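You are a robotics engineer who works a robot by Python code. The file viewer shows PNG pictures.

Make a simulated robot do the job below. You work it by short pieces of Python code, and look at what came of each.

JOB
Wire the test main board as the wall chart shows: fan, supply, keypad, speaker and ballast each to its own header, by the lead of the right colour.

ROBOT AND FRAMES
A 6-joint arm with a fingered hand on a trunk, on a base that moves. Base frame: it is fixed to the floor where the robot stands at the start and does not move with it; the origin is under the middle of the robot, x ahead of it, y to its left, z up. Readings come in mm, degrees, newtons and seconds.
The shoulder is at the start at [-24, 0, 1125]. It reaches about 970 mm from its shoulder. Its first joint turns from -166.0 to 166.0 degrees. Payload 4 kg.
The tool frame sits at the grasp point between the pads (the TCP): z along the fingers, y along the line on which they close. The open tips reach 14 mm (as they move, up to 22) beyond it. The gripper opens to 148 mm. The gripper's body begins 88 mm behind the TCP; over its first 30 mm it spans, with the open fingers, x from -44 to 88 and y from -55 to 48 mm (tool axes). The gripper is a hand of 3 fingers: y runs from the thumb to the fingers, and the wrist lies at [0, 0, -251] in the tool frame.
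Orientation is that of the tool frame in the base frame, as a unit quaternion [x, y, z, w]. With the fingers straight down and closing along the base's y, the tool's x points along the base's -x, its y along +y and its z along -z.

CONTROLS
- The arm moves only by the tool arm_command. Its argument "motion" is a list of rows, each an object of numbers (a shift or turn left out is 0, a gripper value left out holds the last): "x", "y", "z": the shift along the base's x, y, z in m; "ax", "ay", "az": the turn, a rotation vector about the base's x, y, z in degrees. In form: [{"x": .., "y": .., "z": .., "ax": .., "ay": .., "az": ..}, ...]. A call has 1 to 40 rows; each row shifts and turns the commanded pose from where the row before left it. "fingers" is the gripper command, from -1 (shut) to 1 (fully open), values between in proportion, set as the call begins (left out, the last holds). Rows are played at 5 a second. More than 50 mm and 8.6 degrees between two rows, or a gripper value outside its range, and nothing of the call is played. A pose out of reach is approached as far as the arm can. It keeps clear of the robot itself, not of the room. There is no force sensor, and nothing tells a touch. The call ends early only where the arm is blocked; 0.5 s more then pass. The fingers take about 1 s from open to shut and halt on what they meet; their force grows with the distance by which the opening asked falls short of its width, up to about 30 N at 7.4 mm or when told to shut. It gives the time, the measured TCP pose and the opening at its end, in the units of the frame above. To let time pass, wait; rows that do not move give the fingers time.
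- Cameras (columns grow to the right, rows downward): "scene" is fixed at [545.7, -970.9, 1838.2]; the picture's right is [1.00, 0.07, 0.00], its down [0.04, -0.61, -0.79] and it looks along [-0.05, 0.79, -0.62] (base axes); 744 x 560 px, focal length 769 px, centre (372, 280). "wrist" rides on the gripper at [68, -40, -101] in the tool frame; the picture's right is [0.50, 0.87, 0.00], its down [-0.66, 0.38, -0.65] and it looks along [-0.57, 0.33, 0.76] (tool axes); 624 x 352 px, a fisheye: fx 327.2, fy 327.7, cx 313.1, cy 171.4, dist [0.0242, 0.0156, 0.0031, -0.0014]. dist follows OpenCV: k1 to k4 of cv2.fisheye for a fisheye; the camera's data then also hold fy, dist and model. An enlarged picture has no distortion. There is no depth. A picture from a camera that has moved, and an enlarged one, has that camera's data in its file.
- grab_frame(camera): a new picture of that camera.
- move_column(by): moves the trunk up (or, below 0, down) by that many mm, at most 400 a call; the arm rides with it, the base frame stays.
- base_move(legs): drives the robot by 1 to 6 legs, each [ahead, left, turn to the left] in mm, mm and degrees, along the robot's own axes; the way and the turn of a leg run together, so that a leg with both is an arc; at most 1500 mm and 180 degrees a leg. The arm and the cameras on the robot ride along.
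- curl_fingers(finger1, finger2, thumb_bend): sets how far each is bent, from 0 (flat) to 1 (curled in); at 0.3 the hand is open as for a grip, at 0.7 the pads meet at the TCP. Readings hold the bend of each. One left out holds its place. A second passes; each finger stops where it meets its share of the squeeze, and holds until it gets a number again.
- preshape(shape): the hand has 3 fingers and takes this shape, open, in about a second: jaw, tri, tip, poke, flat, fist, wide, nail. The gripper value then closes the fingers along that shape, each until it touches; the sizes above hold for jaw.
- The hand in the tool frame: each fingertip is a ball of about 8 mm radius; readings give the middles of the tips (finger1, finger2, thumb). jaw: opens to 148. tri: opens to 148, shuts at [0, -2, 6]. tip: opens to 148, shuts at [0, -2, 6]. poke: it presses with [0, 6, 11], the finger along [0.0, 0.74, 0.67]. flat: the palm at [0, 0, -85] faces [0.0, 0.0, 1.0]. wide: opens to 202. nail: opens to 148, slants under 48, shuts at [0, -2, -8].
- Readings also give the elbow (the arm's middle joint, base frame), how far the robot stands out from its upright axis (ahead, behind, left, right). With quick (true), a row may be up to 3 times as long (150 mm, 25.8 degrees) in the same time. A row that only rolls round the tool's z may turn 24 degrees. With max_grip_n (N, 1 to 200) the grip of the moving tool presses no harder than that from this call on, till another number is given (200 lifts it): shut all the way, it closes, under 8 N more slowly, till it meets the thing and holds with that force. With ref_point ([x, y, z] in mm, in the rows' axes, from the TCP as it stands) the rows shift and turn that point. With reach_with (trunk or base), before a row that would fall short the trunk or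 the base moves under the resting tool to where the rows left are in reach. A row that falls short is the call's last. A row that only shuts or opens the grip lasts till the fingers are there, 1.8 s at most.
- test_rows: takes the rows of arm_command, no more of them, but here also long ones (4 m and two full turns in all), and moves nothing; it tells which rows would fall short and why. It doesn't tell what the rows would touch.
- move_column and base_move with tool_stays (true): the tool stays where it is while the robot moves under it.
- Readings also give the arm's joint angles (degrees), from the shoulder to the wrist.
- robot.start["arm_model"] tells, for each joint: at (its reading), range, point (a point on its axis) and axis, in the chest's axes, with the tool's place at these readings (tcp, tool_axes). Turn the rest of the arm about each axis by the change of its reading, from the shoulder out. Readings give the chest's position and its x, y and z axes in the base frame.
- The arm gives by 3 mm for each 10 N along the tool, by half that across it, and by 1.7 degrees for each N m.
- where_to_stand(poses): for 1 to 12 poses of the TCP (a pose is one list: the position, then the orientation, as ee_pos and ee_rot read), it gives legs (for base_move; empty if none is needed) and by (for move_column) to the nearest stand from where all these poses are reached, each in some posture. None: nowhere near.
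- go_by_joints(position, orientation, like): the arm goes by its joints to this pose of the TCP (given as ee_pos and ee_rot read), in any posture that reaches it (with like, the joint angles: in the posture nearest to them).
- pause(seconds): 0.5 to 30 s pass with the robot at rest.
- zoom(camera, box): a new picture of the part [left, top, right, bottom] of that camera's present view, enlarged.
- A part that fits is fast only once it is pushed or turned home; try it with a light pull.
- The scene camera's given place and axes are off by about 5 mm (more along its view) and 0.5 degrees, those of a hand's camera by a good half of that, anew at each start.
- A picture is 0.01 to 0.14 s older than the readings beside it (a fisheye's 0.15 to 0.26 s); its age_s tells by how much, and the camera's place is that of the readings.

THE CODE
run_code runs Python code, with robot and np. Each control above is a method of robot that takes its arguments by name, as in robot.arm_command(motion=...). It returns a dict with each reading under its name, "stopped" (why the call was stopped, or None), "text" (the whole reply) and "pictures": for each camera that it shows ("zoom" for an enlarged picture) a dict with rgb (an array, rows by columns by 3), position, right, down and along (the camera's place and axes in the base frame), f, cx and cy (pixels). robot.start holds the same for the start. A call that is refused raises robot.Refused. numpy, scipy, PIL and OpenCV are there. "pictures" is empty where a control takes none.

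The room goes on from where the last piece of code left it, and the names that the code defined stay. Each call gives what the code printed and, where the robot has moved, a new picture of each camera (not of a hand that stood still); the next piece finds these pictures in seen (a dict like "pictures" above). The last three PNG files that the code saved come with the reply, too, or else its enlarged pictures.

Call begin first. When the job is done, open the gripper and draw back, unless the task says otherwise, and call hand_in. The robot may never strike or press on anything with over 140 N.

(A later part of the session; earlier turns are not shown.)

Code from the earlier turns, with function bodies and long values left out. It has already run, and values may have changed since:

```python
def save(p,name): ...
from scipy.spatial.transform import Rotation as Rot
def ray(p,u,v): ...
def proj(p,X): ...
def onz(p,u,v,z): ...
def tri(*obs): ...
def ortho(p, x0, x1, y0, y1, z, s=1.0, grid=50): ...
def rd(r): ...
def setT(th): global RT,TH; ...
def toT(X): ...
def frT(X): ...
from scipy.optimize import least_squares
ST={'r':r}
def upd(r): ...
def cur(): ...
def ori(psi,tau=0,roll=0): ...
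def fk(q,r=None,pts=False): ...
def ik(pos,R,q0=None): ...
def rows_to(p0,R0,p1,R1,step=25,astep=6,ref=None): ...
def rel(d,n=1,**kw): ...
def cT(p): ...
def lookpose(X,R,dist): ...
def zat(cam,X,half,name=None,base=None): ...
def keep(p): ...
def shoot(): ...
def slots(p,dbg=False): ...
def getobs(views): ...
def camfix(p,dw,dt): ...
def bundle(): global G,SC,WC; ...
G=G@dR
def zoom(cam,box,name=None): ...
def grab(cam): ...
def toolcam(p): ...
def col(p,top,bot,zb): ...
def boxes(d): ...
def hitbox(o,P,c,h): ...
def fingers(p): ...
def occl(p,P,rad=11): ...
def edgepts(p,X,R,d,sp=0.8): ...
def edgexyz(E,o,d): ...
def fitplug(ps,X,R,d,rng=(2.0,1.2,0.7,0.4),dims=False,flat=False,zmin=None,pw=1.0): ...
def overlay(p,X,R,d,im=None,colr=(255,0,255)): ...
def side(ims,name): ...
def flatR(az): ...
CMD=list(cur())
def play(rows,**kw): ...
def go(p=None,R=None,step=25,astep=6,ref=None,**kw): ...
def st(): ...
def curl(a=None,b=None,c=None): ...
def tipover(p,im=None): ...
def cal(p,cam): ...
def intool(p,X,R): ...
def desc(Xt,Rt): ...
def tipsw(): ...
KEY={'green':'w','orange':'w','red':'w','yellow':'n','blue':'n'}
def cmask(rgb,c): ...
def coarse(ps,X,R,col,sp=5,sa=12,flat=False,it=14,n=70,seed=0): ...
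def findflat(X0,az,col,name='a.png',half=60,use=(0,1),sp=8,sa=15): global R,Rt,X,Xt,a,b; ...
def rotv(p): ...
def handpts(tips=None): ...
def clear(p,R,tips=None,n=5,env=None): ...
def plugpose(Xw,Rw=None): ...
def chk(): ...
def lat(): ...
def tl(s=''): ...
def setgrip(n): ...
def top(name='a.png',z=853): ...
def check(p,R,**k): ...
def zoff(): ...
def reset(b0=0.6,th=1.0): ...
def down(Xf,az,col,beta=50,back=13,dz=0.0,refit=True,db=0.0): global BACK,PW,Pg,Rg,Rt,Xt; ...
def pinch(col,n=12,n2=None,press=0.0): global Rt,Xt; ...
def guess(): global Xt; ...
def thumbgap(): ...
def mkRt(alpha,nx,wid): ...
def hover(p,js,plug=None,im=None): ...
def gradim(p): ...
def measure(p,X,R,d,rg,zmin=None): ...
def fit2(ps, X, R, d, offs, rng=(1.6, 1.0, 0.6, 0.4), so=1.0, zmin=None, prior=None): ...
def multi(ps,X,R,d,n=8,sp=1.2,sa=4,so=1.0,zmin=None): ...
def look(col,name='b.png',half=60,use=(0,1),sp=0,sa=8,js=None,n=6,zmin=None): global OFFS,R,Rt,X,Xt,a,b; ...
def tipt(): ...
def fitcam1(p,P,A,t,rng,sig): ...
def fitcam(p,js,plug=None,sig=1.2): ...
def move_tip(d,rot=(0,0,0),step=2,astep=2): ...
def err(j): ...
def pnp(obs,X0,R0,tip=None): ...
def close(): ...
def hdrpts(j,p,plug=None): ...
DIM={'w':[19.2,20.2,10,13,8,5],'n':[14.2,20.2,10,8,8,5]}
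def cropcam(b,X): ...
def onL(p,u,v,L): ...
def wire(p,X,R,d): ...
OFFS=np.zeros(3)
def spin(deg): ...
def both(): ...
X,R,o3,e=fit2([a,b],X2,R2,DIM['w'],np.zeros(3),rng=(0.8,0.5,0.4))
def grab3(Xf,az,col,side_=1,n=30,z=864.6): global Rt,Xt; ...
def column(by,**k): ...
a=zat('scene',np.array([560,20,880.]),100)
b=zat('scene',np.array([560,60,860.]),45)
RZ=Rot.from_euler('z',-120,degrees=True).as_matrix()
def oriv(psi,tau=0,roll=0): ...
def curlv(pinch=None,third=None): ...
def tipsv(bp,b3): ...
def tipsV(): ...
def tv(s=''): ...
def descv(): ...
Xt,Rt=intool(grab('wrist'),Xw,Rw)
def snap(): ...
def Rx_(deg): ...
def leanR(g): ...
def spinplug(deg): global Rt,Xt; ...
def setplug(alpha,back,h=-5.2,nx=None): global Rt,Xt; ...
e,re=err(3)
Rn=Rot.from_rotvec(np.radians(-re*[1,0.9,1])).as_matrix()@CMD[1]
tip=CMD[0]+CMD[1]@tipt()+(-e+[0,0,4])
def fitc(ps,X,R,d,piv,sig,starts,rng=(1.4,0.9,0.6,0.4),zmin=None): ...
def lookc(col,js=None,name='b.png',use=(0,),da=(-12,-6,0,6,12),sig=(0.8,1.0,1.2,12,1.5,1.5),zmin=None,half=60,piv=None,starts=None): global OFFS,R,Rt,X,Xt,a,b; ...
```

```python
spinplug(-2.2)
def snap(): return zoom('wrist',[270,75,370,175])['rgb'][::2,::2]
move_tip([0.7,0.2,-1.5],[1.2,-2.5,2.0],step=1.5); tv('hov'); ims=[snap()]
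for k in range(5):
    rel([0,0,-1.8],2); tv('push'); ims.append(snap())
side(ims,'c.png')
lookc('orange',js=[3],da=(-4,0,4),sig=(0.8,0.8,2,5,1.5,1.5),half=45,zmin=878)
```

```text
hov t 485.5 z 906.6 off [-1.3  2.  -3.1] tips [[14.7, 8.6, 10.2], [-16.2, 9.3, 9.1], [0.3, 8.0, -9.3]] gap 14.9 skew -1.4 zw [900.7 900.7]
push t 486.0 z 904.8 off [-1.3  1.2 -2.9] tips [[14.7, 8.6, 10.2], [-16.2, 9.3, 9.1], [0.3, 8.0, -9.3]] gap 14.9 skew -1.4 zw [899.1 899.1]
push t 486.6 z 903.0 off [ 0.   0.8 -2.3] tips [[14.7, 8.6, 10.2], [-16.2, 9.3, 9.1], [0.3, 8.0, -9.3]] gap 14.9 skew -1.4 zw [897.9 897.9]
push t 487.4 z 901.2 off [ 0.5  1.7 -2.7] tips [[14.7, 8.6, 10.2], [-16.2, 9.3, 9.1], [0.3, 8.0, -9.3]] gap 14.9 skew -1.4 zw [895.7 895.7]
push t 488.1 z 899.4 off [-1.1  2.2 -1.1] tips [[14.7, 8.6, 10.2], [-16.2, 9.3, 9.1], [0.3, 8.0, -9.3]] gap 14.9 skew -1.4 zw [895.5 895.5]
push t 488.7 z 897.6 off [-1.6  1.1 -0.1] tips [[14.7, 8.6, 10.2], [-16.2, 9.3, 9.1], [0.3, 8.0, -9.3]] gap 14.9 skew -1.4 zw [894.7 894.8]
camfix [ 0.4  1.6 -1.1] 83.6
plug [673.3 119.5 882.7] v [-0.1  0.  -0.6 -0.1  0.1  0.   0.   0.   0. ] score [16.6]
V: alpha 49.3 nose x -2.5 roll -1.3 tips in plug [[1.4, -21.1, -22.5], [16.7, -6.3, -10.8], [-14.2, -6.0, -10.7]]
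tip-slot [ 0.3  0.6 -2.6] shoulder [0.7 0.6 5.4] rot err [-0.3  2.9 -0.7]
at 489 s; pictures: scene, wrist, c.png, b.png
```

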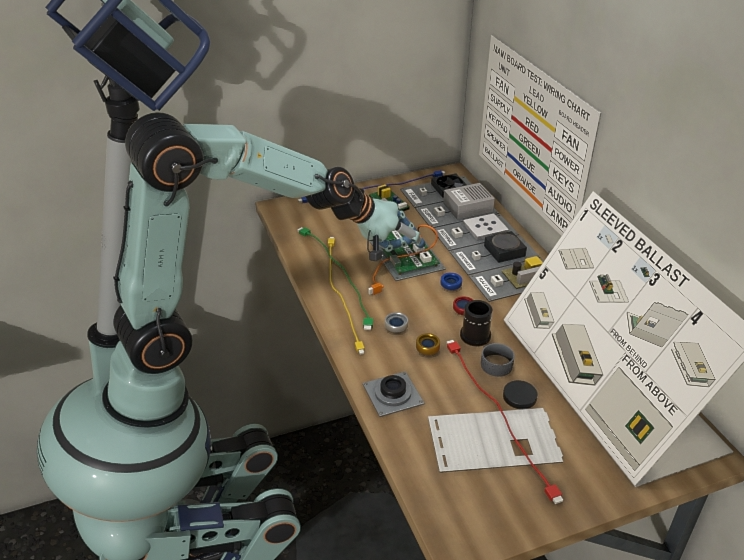

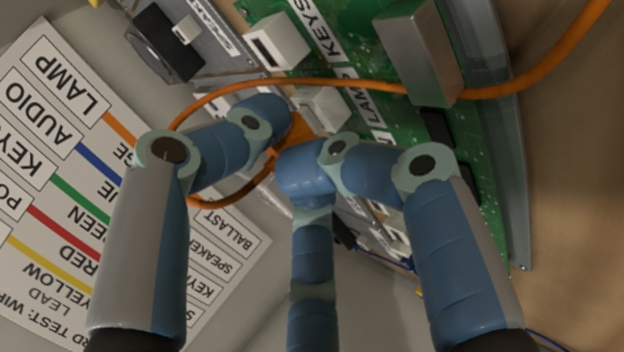

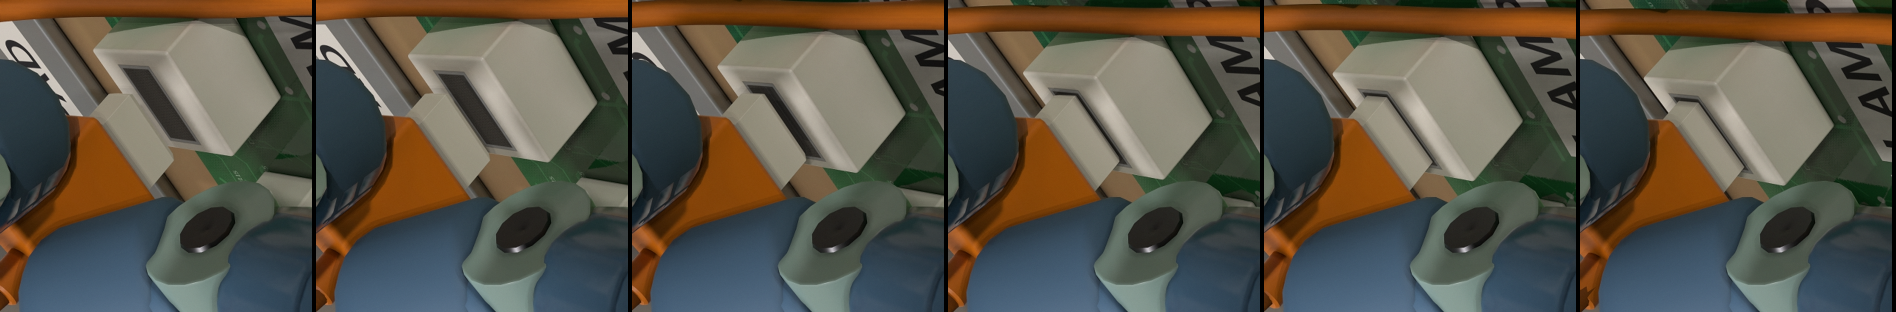

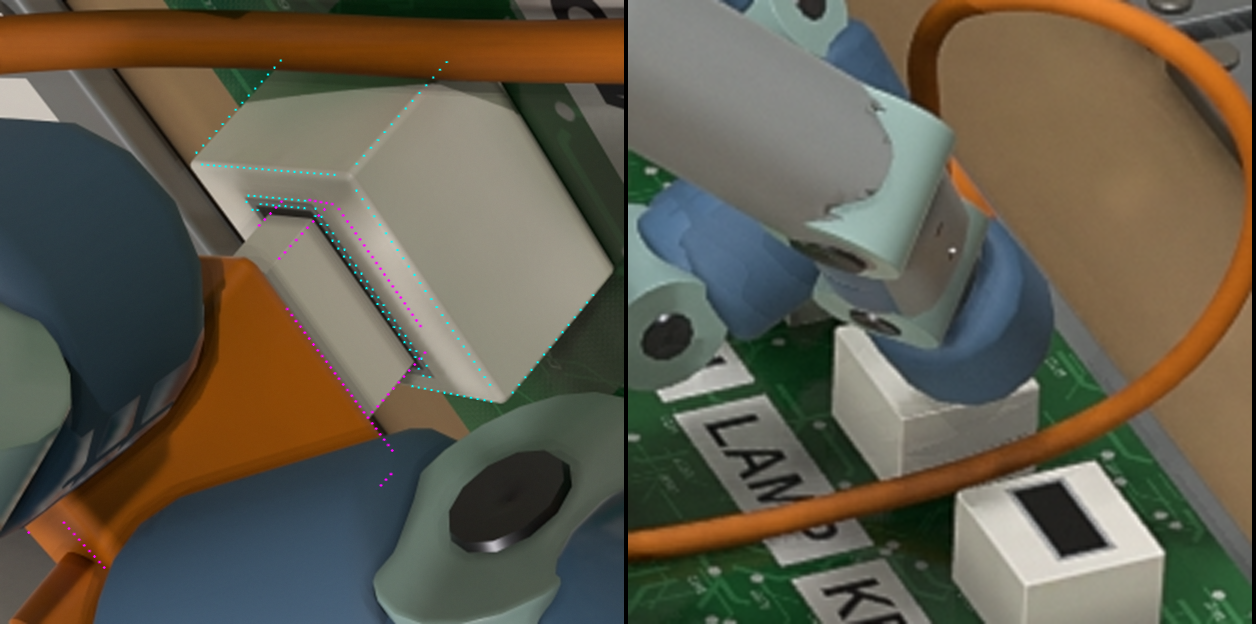

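```python
ims=[]
for k in range(4):
    rel([0,-0.15,-1.6],2); tv('push'); ims.append(snap())
side(ims,'c.png')
lookc('orange',js=[3],da=(-4,0,4),sig=(0.8,0.8,2,5,1.5,1.5),half=45,zmin=878)
```

```text
push t 489.5 z 896.0 off [-2.8  1.1 -0.4] tips [[14.7, 8.6, 10.2], [-16.2, 9.3, 9.1], [0.3, 8.0, -9.3]] gap 14.9 skew -1.4 zw [892.8 892.9]
push t 490.4 z 894.4 off [-1.   1.2 -1.2] tips [[12.4, 8.7, 8.9], [-15.5, 7.8, 8.5], [0.3, 8.0, -9.3]] gap 11.9 skew 1.8 zw [891.2 889.7]
push t 491.2 z 892.8 off [-1.5  0.2 -1.3] tips [[12.4, 8.7, 8.9], [-14.3, 8.8, 11.1], [0.3, 8.0, -9.3]] gap 10.8 skew -0.4 zw [889.5 887.1]
push t 491.9 z 891.2 off [-2.1 -0.5 -0.7] tips [[12.4, 8.7, 8.9], [-14.3, 8.8, 11.1], [0.3, 8.0, -9.3]] gap 10.8 skew -0.4 zw [888.5 886.1]
camfix [-0.1  1.7  0.4] 24.6
plug [672.6 117.9 876.4] v [ 0.  -0.   0.6 -0.1  0.1  0.   0.   0.   0. ] score [1.6]
V: alpha 49.2 nose x -2.4 roll -1.4 tips in plug [[1.4, -21.1, -23.1], [14.4, -7.2, -12.2], [-12.2, -4.8, -9.8]]
tip-slot [-0.4 -1.  -9. ] shoulder [ 0.  -0.9 -1. ] rot err [-0.1  2.8 -0.8]
at 492 s; pictures: scene, wrist, c.png, b.png
```

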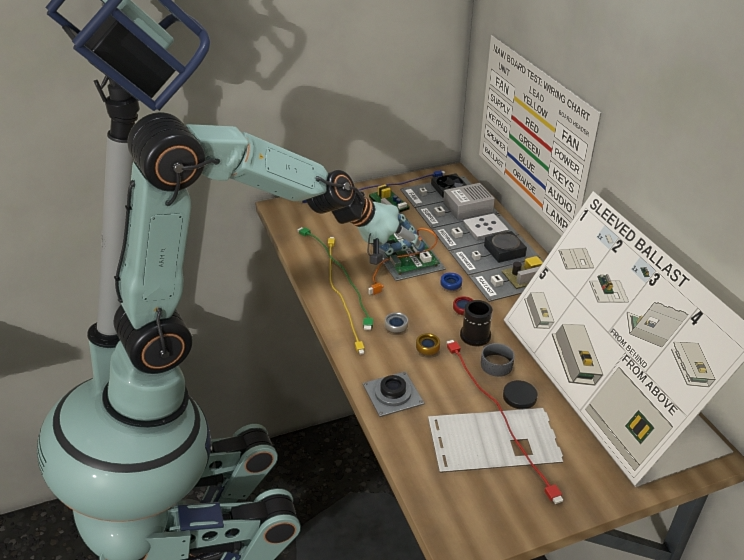

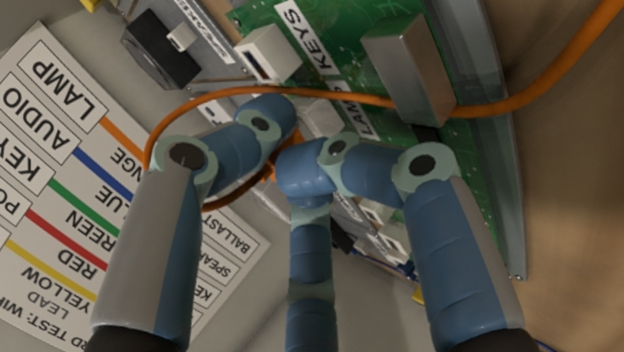

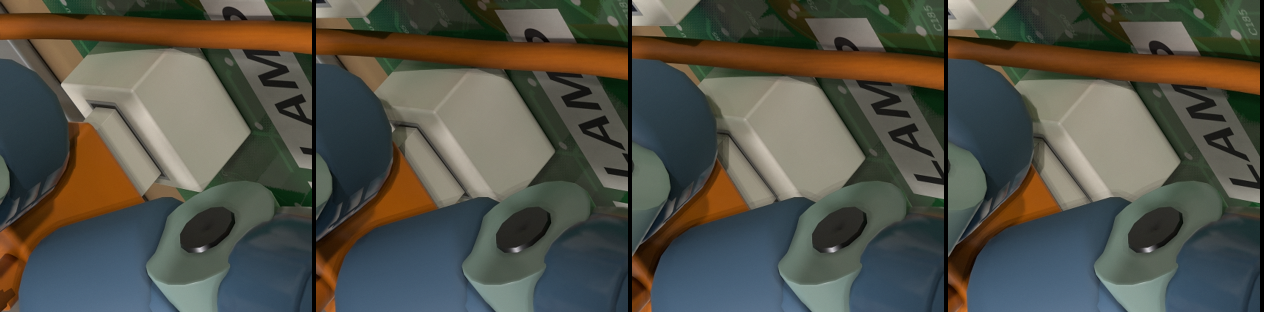

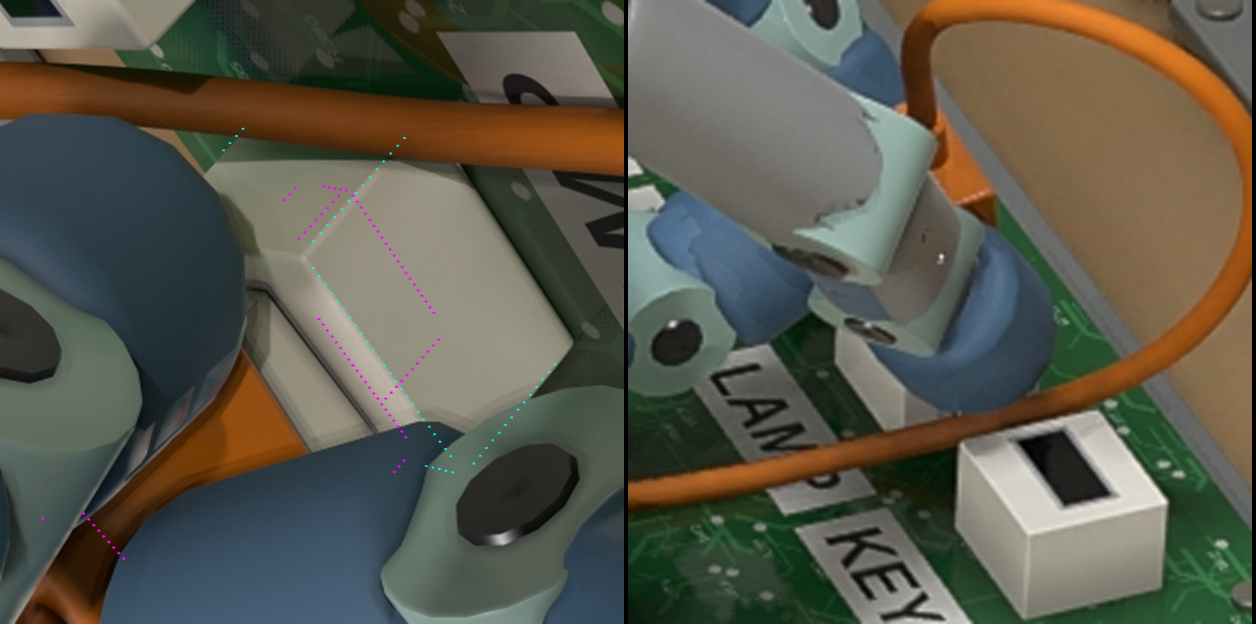

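```python
ims=[]
setgrip(4); tv('4N'); ims.append(snap())
curlv(0.6); tv('open'); ims.append(snap())
upd(robot.pause(seconds=1)); ims.append(snap())
side(ims,'c.png')
b=zat('scene',G[3]+[0,0,10],62); save(cropcam(b,G[3]+[0,0,10]),'a.png')
```

```text
4N t 492.1 z 891.2 off [-2.1 -0.5 -0.7] tips [[12.4, 8.7, 8.9], [-14.3, 8.8, 11.1], [0.3, 8.0, -9.3]] gap 10.8 skew -0.4 zw [888.5 886.1]
open t 493.4 z 891.2 off [-0.2  0.7 -2.7] tips [[18.0, 10.8, 8.9], [-19.4, 11.8, 11.3], [0.3, 8.0, -9.3]] gap 21.5 skew -1.5 zw [888.3 885.8]
at 496 s; pictures: scene, wrist, c.png, a.png
```

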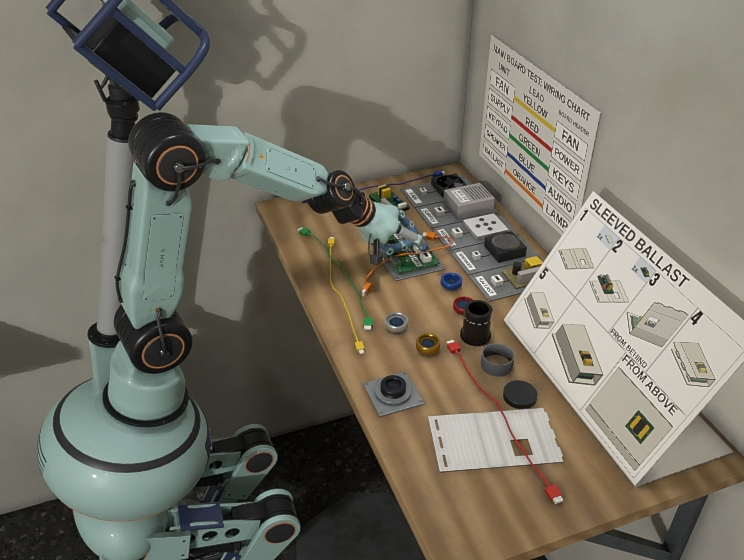

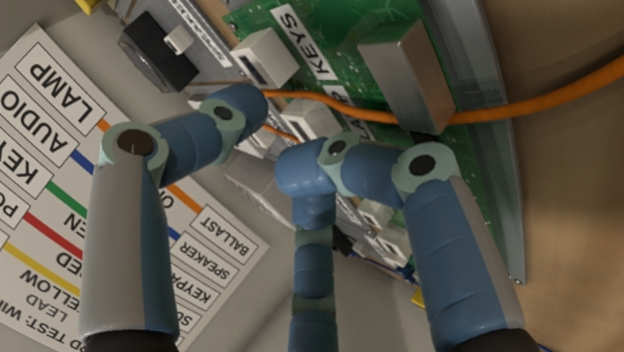

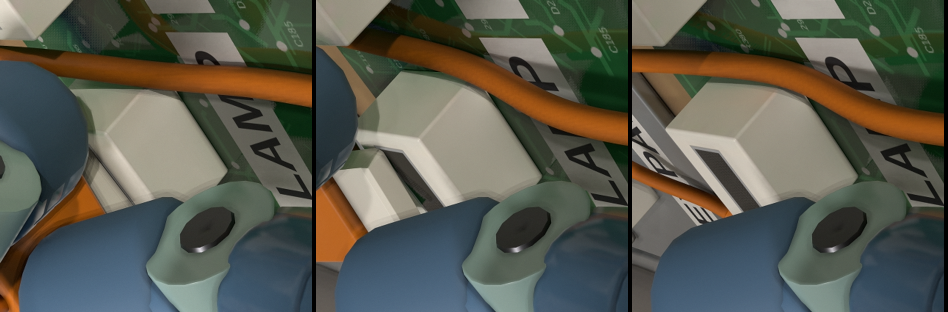

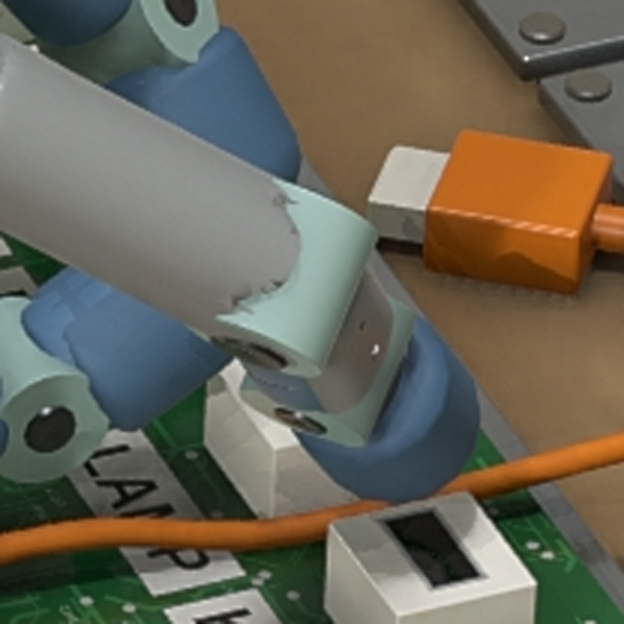

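```python
rel([-8,0,30],4); rel([-20,0,40],4)
go([540,120,1010],ori(180,0),step=20,astep=6); st()
top('a.png')
b=zat('scene',np.array([650,100,860.]),110); save(b,'b.png')
```

```text
t 503.5 p [ 539.1  122.5 1006.9] -cmd [-0.9  2.5 -3.1] [ 0.  -0.3  0.2] q [-12.2, -3.8, 0.0, 81.4, -2.9, 88.3, 11.5] tips [[-7.1, -3.8, -9.3], [-25.4, 15.1, 7.3], [0.4, -26.7, 6.5]] [0.8, 0.58, 0.6]
at 503 s; pictures: scene, wrist, a.png, b.png
```

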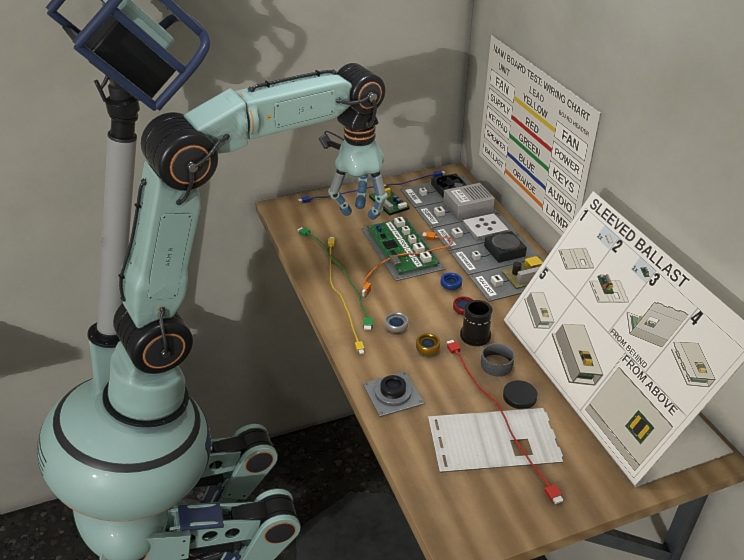

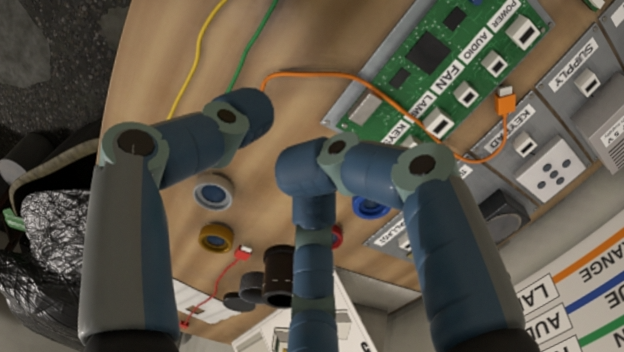

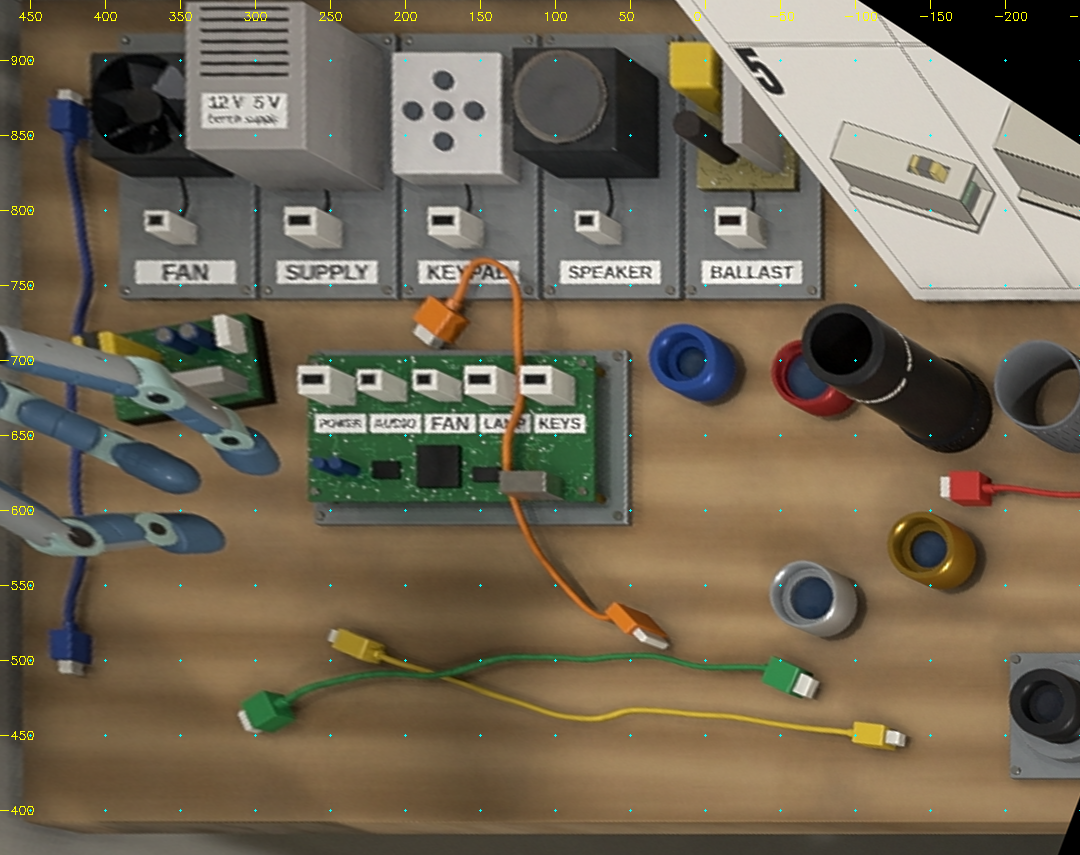

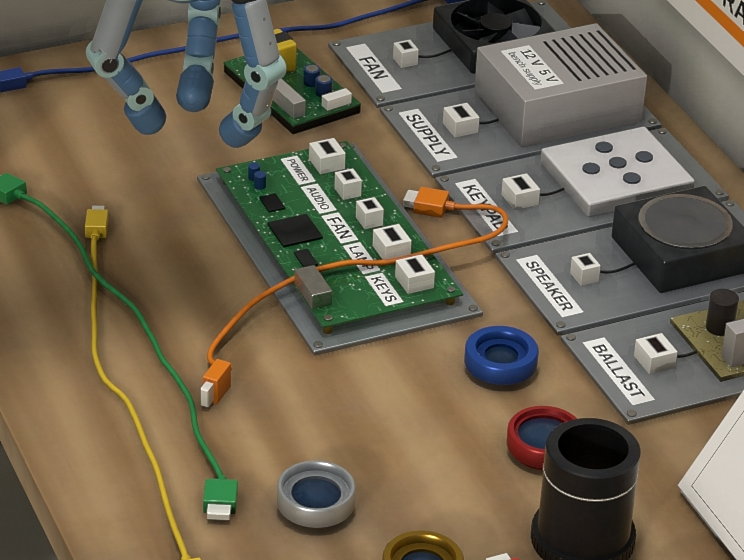

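```python
def edgeR(az):
    a=np.array([np.cos(np.radians(az)),np.sin(np.radians(az)),0]); x=np.array([0,0,1.]); return np.stack([x,np.cross(a,x),a],1)
setgrip(30); curl(0.5,0.6,0.6); curl(0.5,0.6,0.6); tv()
az=-150; Xw=np.array([515,35,859.6]); Rw=edgeR(az); PW=RZ.T@np.array([0,7,6.])
Rg=oriv(az,30); P=Xw-14*Rw[:,2]; check(P-Rg@PW,Rg)
column(100); go(P+[0,0,45],Rg,ref=PW,step=20); st()
Xt,Rt=intool(grab('wrist'),Xw,Rw); look('orange',sp=6,sa=12)
```

```text
t 505.9 z 1004.0 off [-1.1  2.4 -3.2] tips [[22.9, 13.8, 6.4], [-22.7, 12.5, 5.7], [1.1, -44.4, 6.2]] gap 29.6 skew 1.6 zw [1000.4 1000.9]
ik [  -6.7   13.6    0.    84.6  -13.2   95.7 -141.5] True [('f2.0', 'table', -3.5), ('f3.0', 'table', -2.2), ('f2.1', 'table', 6.4), ('f3.1', 'table', 7.5), ('f1.0', 'table', 25.8)]
column None [-119.0, 198.0] [ 539.1  120.6 1106.3]
t 513.2 p [524.5  40.8 913.8] -cmd [-0.   0.3  0.5] [0.3 0.  0.1] q [-6.0, 21.7, 0.0, 84.4, -12.8, 89.9, -141.1] tips [[37.9, 23.1, 6.2], [-23.4, 12.9, 6.4], [0.5, -25.9, 5.7]] [0.5, 0.6, 0.6]
plug [512.9  31.5 855.1] nose [-0.709, -0.705, 0.014] wid [0.023, -0.003, 1.0] offs [-1.   0.1 -0.2] [np.float64(55.8), np.float64(70.1)]
plug in tool [-13.2 -10.5  58. ] alpha -23.2 nose x 59.3 width [0.424, 0.233, -0.875]
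  tip in plug [74.8 11.4 26.4]
  tip in plug [ 46.3  19.3 -28.3]
  tip in plug [ 48.  -24.6 -15.9]
at 513 s; pictures: scene, wrist, b.png
```

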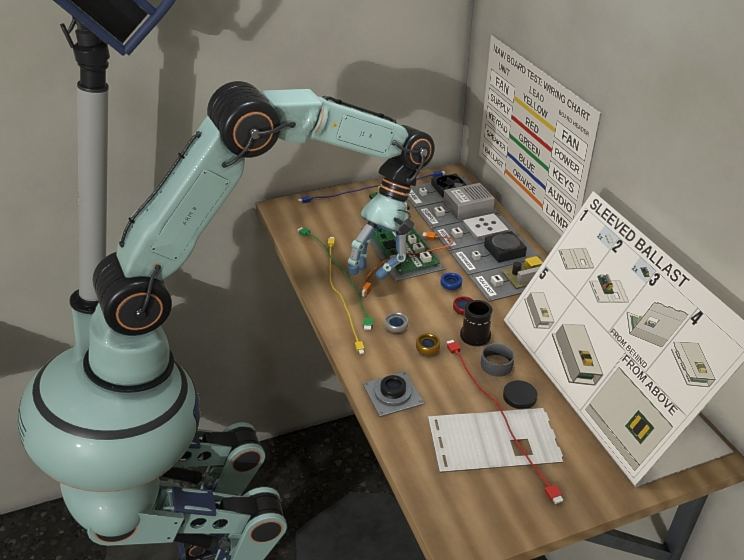

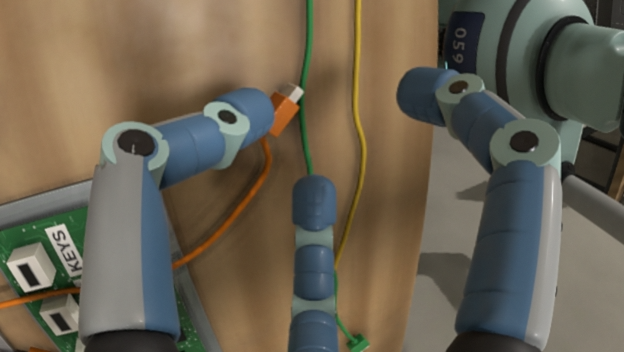

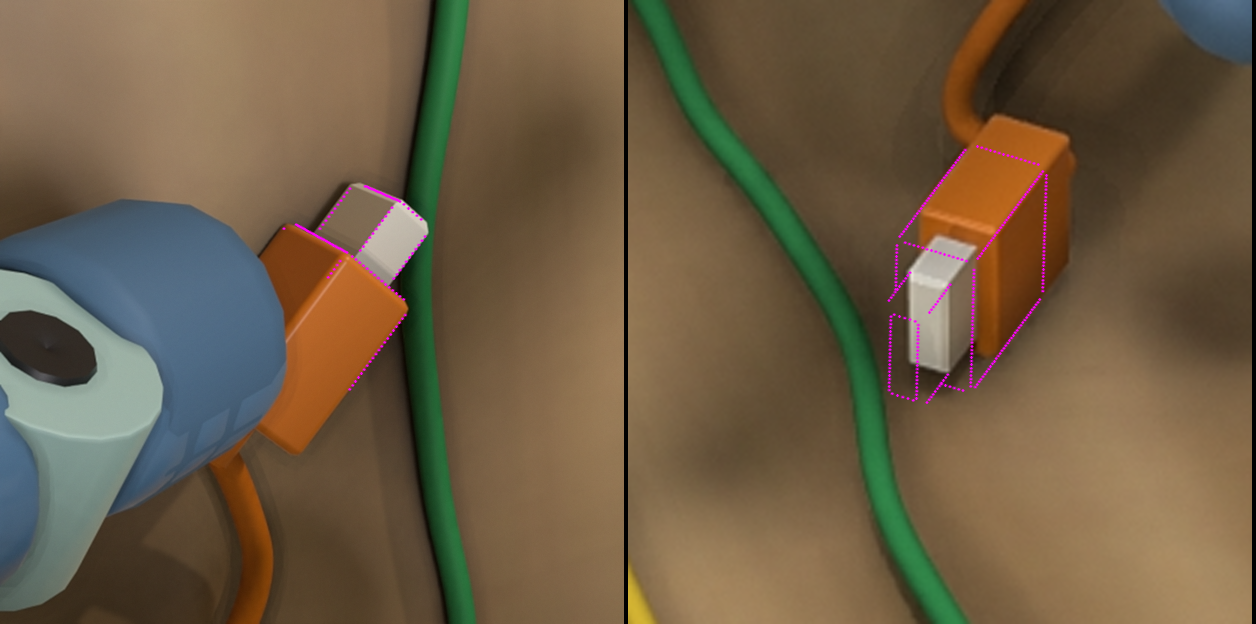

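```python
o=a['position']; X1=o+(X-o)*(859.6-o[2])/(X[2]-o[2]); Xt,Rt=intool(a,X1,R); look('orange',sp=0,n=3,name='a.png')
Xw,Rw=X.copy(),R.copy(); az=np.degrees(np.arctan2(R[1,2],R[0,2])); print(az)
Rg=oriv(az,35); P=Xw-14.5*Rw[:,2]; P[2]=861.5
curlv(0.635)
go(P+[0,0,22],Rg,ref=PW,step=12); o1=cur()[0]-CMD[0]; go(P+[0,0,12],Rg,ref=PW,step=6); o2=cur()[0]-CMD[0]; print(o1,o2)
go(P-(o1+o2)*0.4,Rg,ref=PW,step=4); tv('down')
Xt,Rt=intool(grab('wrist'),Xw,Rw); look('orange',sp=0,n=3,use=(0,))
```

```text
plug [514.7  30.4 859.8] nose [-0.712, -0.702, 0.012] wid [0.02, -0.003, 1.0] offs [-0.2  0.1  0.1] [np.float64(58.3), np.float64(130.5)]
plug in tool [-11.  -11.4  53.4] alpha -23.5 nose x 59.0 width [0.425, 0.235, -0.874]
  tip in plug [70.2 13.2 26.7]
  tip in plug [ 41.6  21.3 -27.8]
  tip in plug [ 43.2 -22.5 -15.6]
-135.39077613718743
[-0.8  1.  -0.5] [0.6 1.4 0.5]
down t 516.8 z 861.5 off [-1.6  0.3  0. ] tips [[18.0, 10.2, 6.1], [-18.9, 9.9, 5.7], [1.1, -44.4, 6.2]] gap 20.9 skew 0.5 zw [859.7 860.2]
plug [513.4  31.1 856.4] nose [-0.704, -0.709, 0.027] wid [0.011, 0.027, 1.0] offs [0. 0. 0.] [np.float64(92.8)]
plug in tool [ 0.4  0.5 18.2] alpha -36.7 nose x 46.7 width [0.469, 0.286, -0.835]
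  tip in plug [34.1  0.7 30. ]
  tip in plug [  4.4  17.6 -15.7]
  tip in plug [  4.4 -19.3 -15.4]
at 517 s; pictures: scene, wrist, a.png, b.png
```

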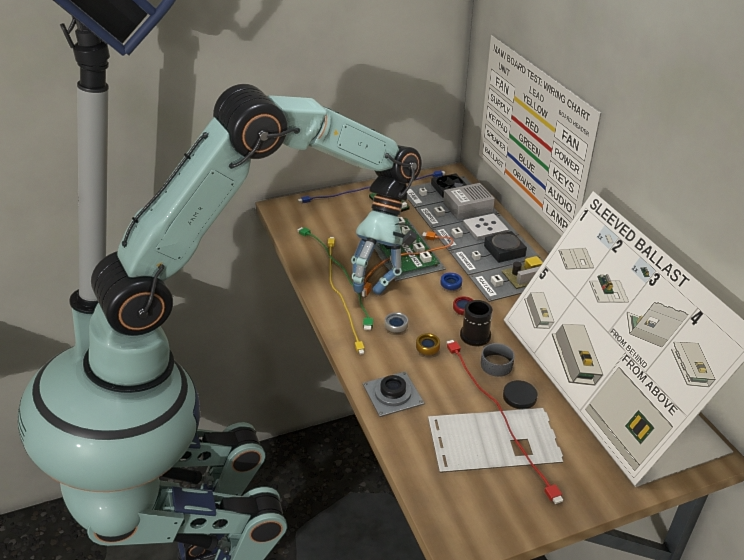

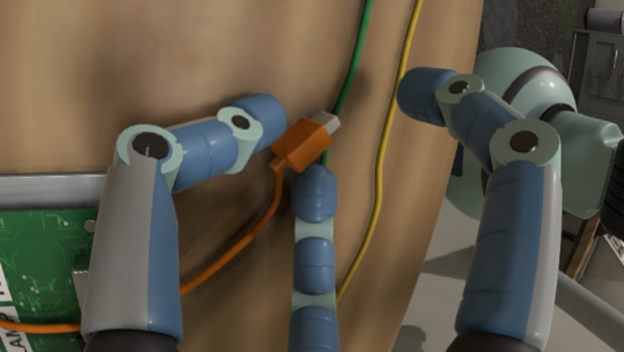

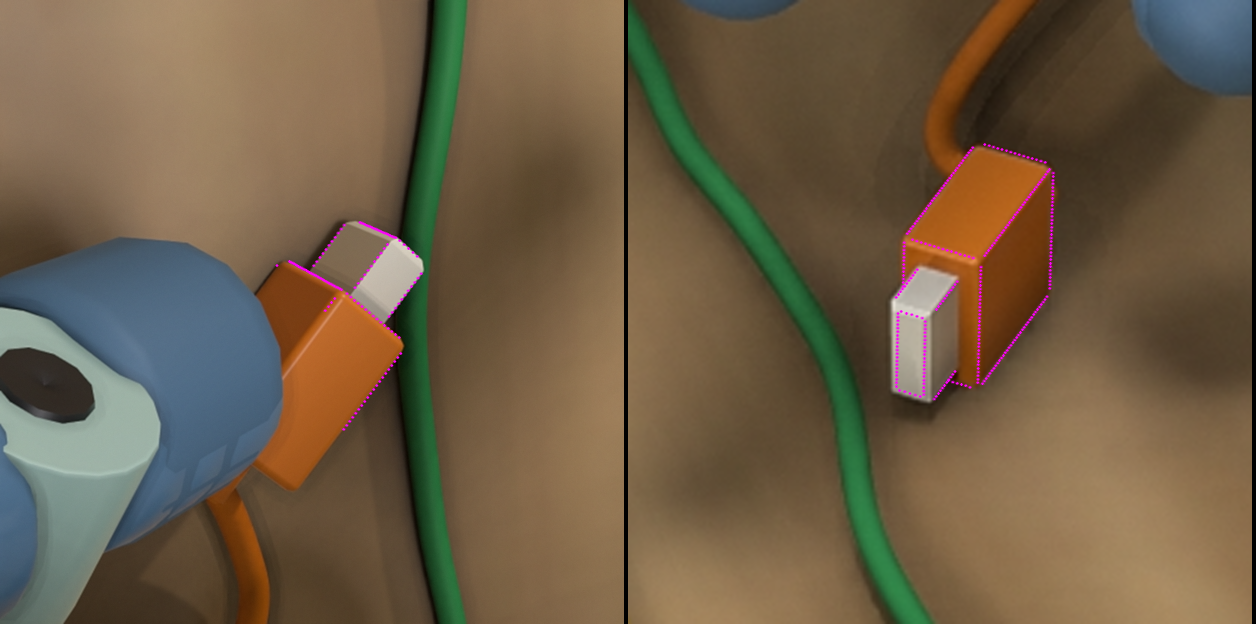

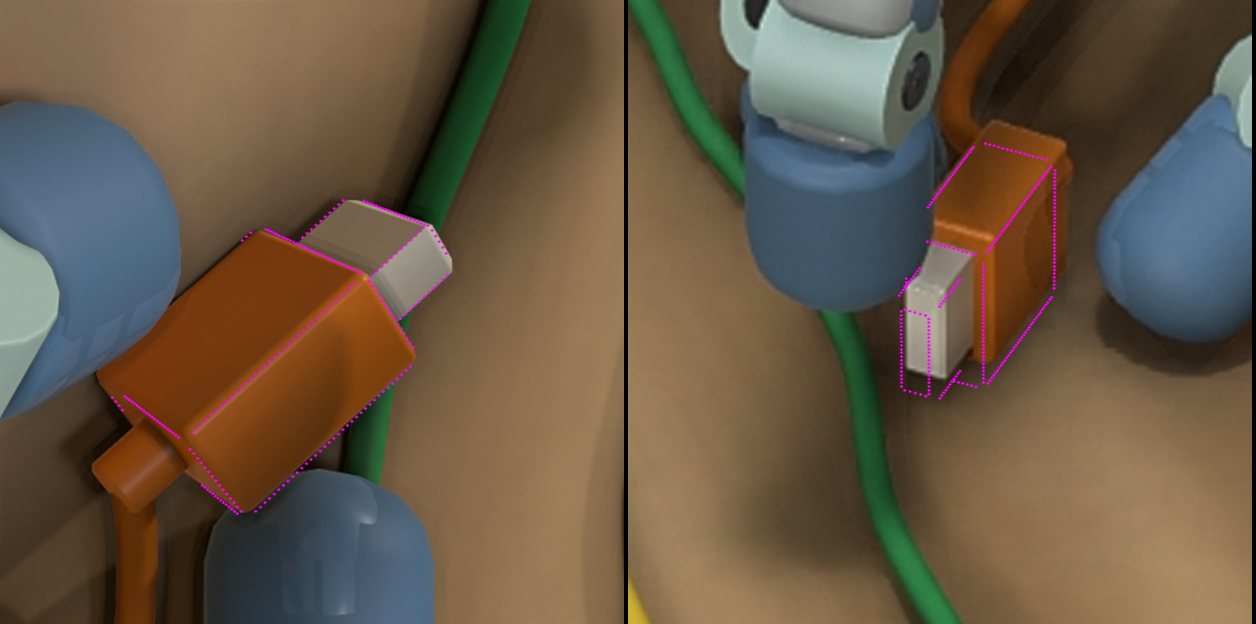

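```python
def snap(): return zoom('wrist',[245,85,365,205])['rgb'][::2,::2]
ims=[snap()]
setgrip(10); curlv(0.76); tv('curl'); upd(robot.pause(seconds=0.5)); tv(); ims.append(snap())
rel([0,0,6],2); tv(); rel([0,0,34],4); tv(); ims.append(snap())
for bb_ in (0.58,0.62,0.65):
    r=curl(bb_,None,None); tv(bb_); ims.append(snap())
side(ims,'c.png')
```

```text
curl t 518.3 z 861.5 off [-1.7  0.5 -0.1] tips [[7.1, 3.5, 2.8], [-13.7, 8.1, 7.5], [1.1, -44.4, 6.2]] gap 5.8 skew -12.5 zw [866.1 859.6]
 t 518.8 z 861.5 off [-1.7  0.5 -0.2] tips [[7.1, 3.5, 2.8], [-13.7, 8.1, 7.5], [1.1, -44.4, 6.2]] gap 5.8 skew -12.5 zw [866.  859.5]
 t 519.6 z 867.5 off [0.9 2.5 0.4] tips [[7.1, 3.5, 2.8], [-13.7, 8.1, 7.5], [1.1, -44.4, 6.2]] gap 5.8 skew -12.5 zw [872.6 866.1]
 t 520.8 z 901.5 off [-0.8  0.2  1.3] tips [[7.1, 3.5, 2.8], [-13.7, 8.1, 7.5], [1.1, -44.4, 6.2]] gap 5.8 skew -12.5 zw [907.5 901. ]
0.58 t 521.7 z 901.5 off [-0.8  0.2  1.1] tips [[7.1, 3.5, 2.8], [-13.7, 8.1, 7.5], [0.8, -33.6, 5.7]] gap 5.8 skew -12.5 zw [907.3 900.8]
0.62 t 522.6 z 901.5 off [-0.8  0.2  1.1] tips [[7.1, 3.5, 2.8], [-13.7, 8.1, 7.5], [-0.1, -22.8, 6.4]] gap 5.8 skew -12.5 zw [907.3 900.8]
0.65 t 523.5 z 901.5 off [-0.8  0.2  1.1] tips [[7.1, 3.5, 2.8], [-13.7, 8.1, 7.5], [0.4, -17.5, 6.3]] gap 5.8 skew -12.5 zw [907.3 900.8]
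at 524 s; pictures: scene, wrist, c.png
```

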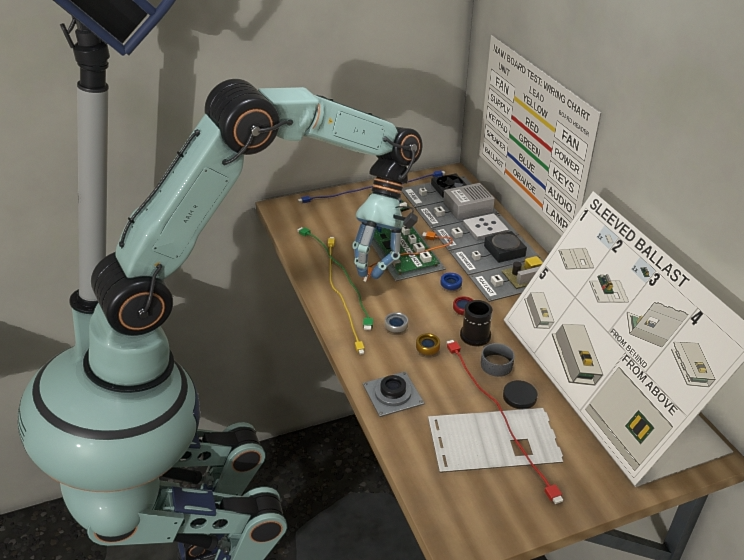

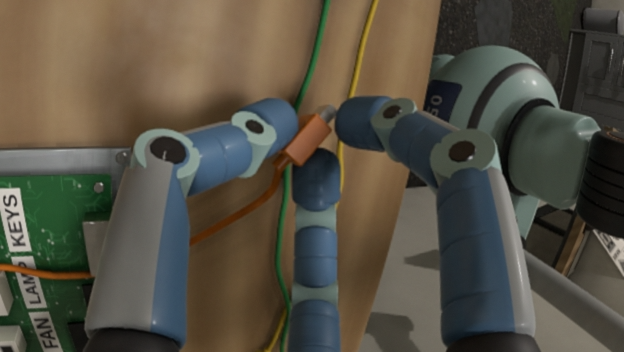

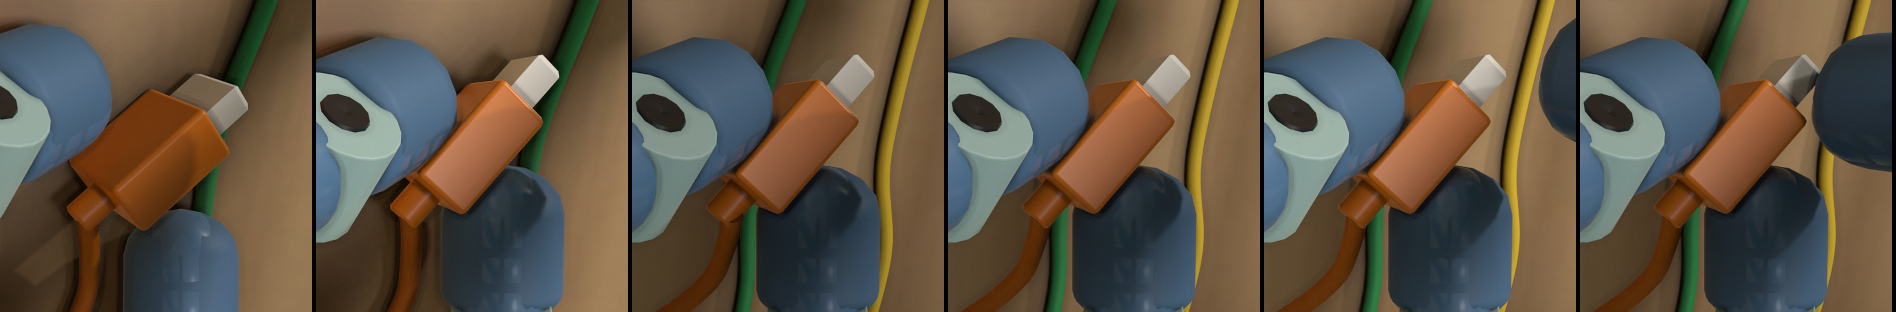

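```python
def setedge(alpha,back,xo=0.0):
    global Xt,Rt
    T=np.array(ST['r']['fingertips']); w=T[1]-T[2]; w/=np.linalg.norm(w); wv=RZ@w
    n=np.array([0,-np.sin(np.radians(alpha)),np.cos(np.radians(alpha))]); n-=wv*(n@wv); n/=np.linalg.norm(n); n=RZ.T@n
    Rt=np.stack([np.cross(w,n),w,n],1); Xt=T[1:].mean(0)+Rt@[-xo,0,back]
setedge(55,13,2); look('orange',sp=2,sa=8,name='a.png'); 
ims=[]
for bb_ in (0.67,0.69):
    r=curl(bb_,None,None); tv(bb_); ims.append(snap())
upd(robot.pause(seconds=1)); tv(); ims.append(snap())
side(ims,'c.png')
look('orange',sp=2,sa=12)
```

```text
plug [516.5  27.1 900.2] nose [-0.647, -0.754, 0.113] wid [0.383, -0.193, 0.903] offs [ 0.3 -0.8 -0.8] [np.float64(29.8), np.float64(60.9)]
plug in tool [ 4.9 -1.4 16.1] alpha -37.9 nose x 53.1 width [0.553, -0.149, -0.82]
  tip in plug [12.  10.5  7.2]
  tip in plug [  3.7  12.3 -13.4]
  tip in plug [  6.4  -9.3 -13.5]
0.67 t 524.4 z 901.5 off [-0.8  0.2  1.1] tips [[6.7, 4.7, 3.1], [-13.9, 8.6, 7.5], [-0.0, -14.9, 7.4]] gap 5.4 skew -10.8 zw [906.4 900.5]
0.69 t 525.3 z 901.5 off [-0.8  0.2  1.1] tips [[7.5, 4.7, 3.2], [-13.9, 8.6, 7.5], [-0.2, -8.1, 5.4]] gap 6.1 skew -10.3 zw [906.3 900.5]
 t 526.3 z 901.5 off [-0.8  0.2  1.1] tips [[7.5, 4.7, 3.2], [-13.9, 8.6, 7.5], [-0.2, -8.1, 5.4]] gap 6.1 skew -10.3 zw [906.3 900.5]
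plug [516.5  29.9 903.1] nose [-0.535, -0.638, 0.554] wid [0.611, 0.161, 0.775] offs [ 1.2 -1.1 -0.6] [np.float64(6.5), np.float64(42.5)]
plug in tool [ 3.9  0.3 12.6] alpha -87.4 nose x 64.4 width [0.152, -0.275, -0.949]
  tip in plug [6.3 4.1 4.3]
  tip in plug [ 6.1 10.9 -9.1]
  tip in plug [  8.7 -10.9 -11.3]
at 526 s; pictures: scene, wrist, a.png, c.png, b.png
```

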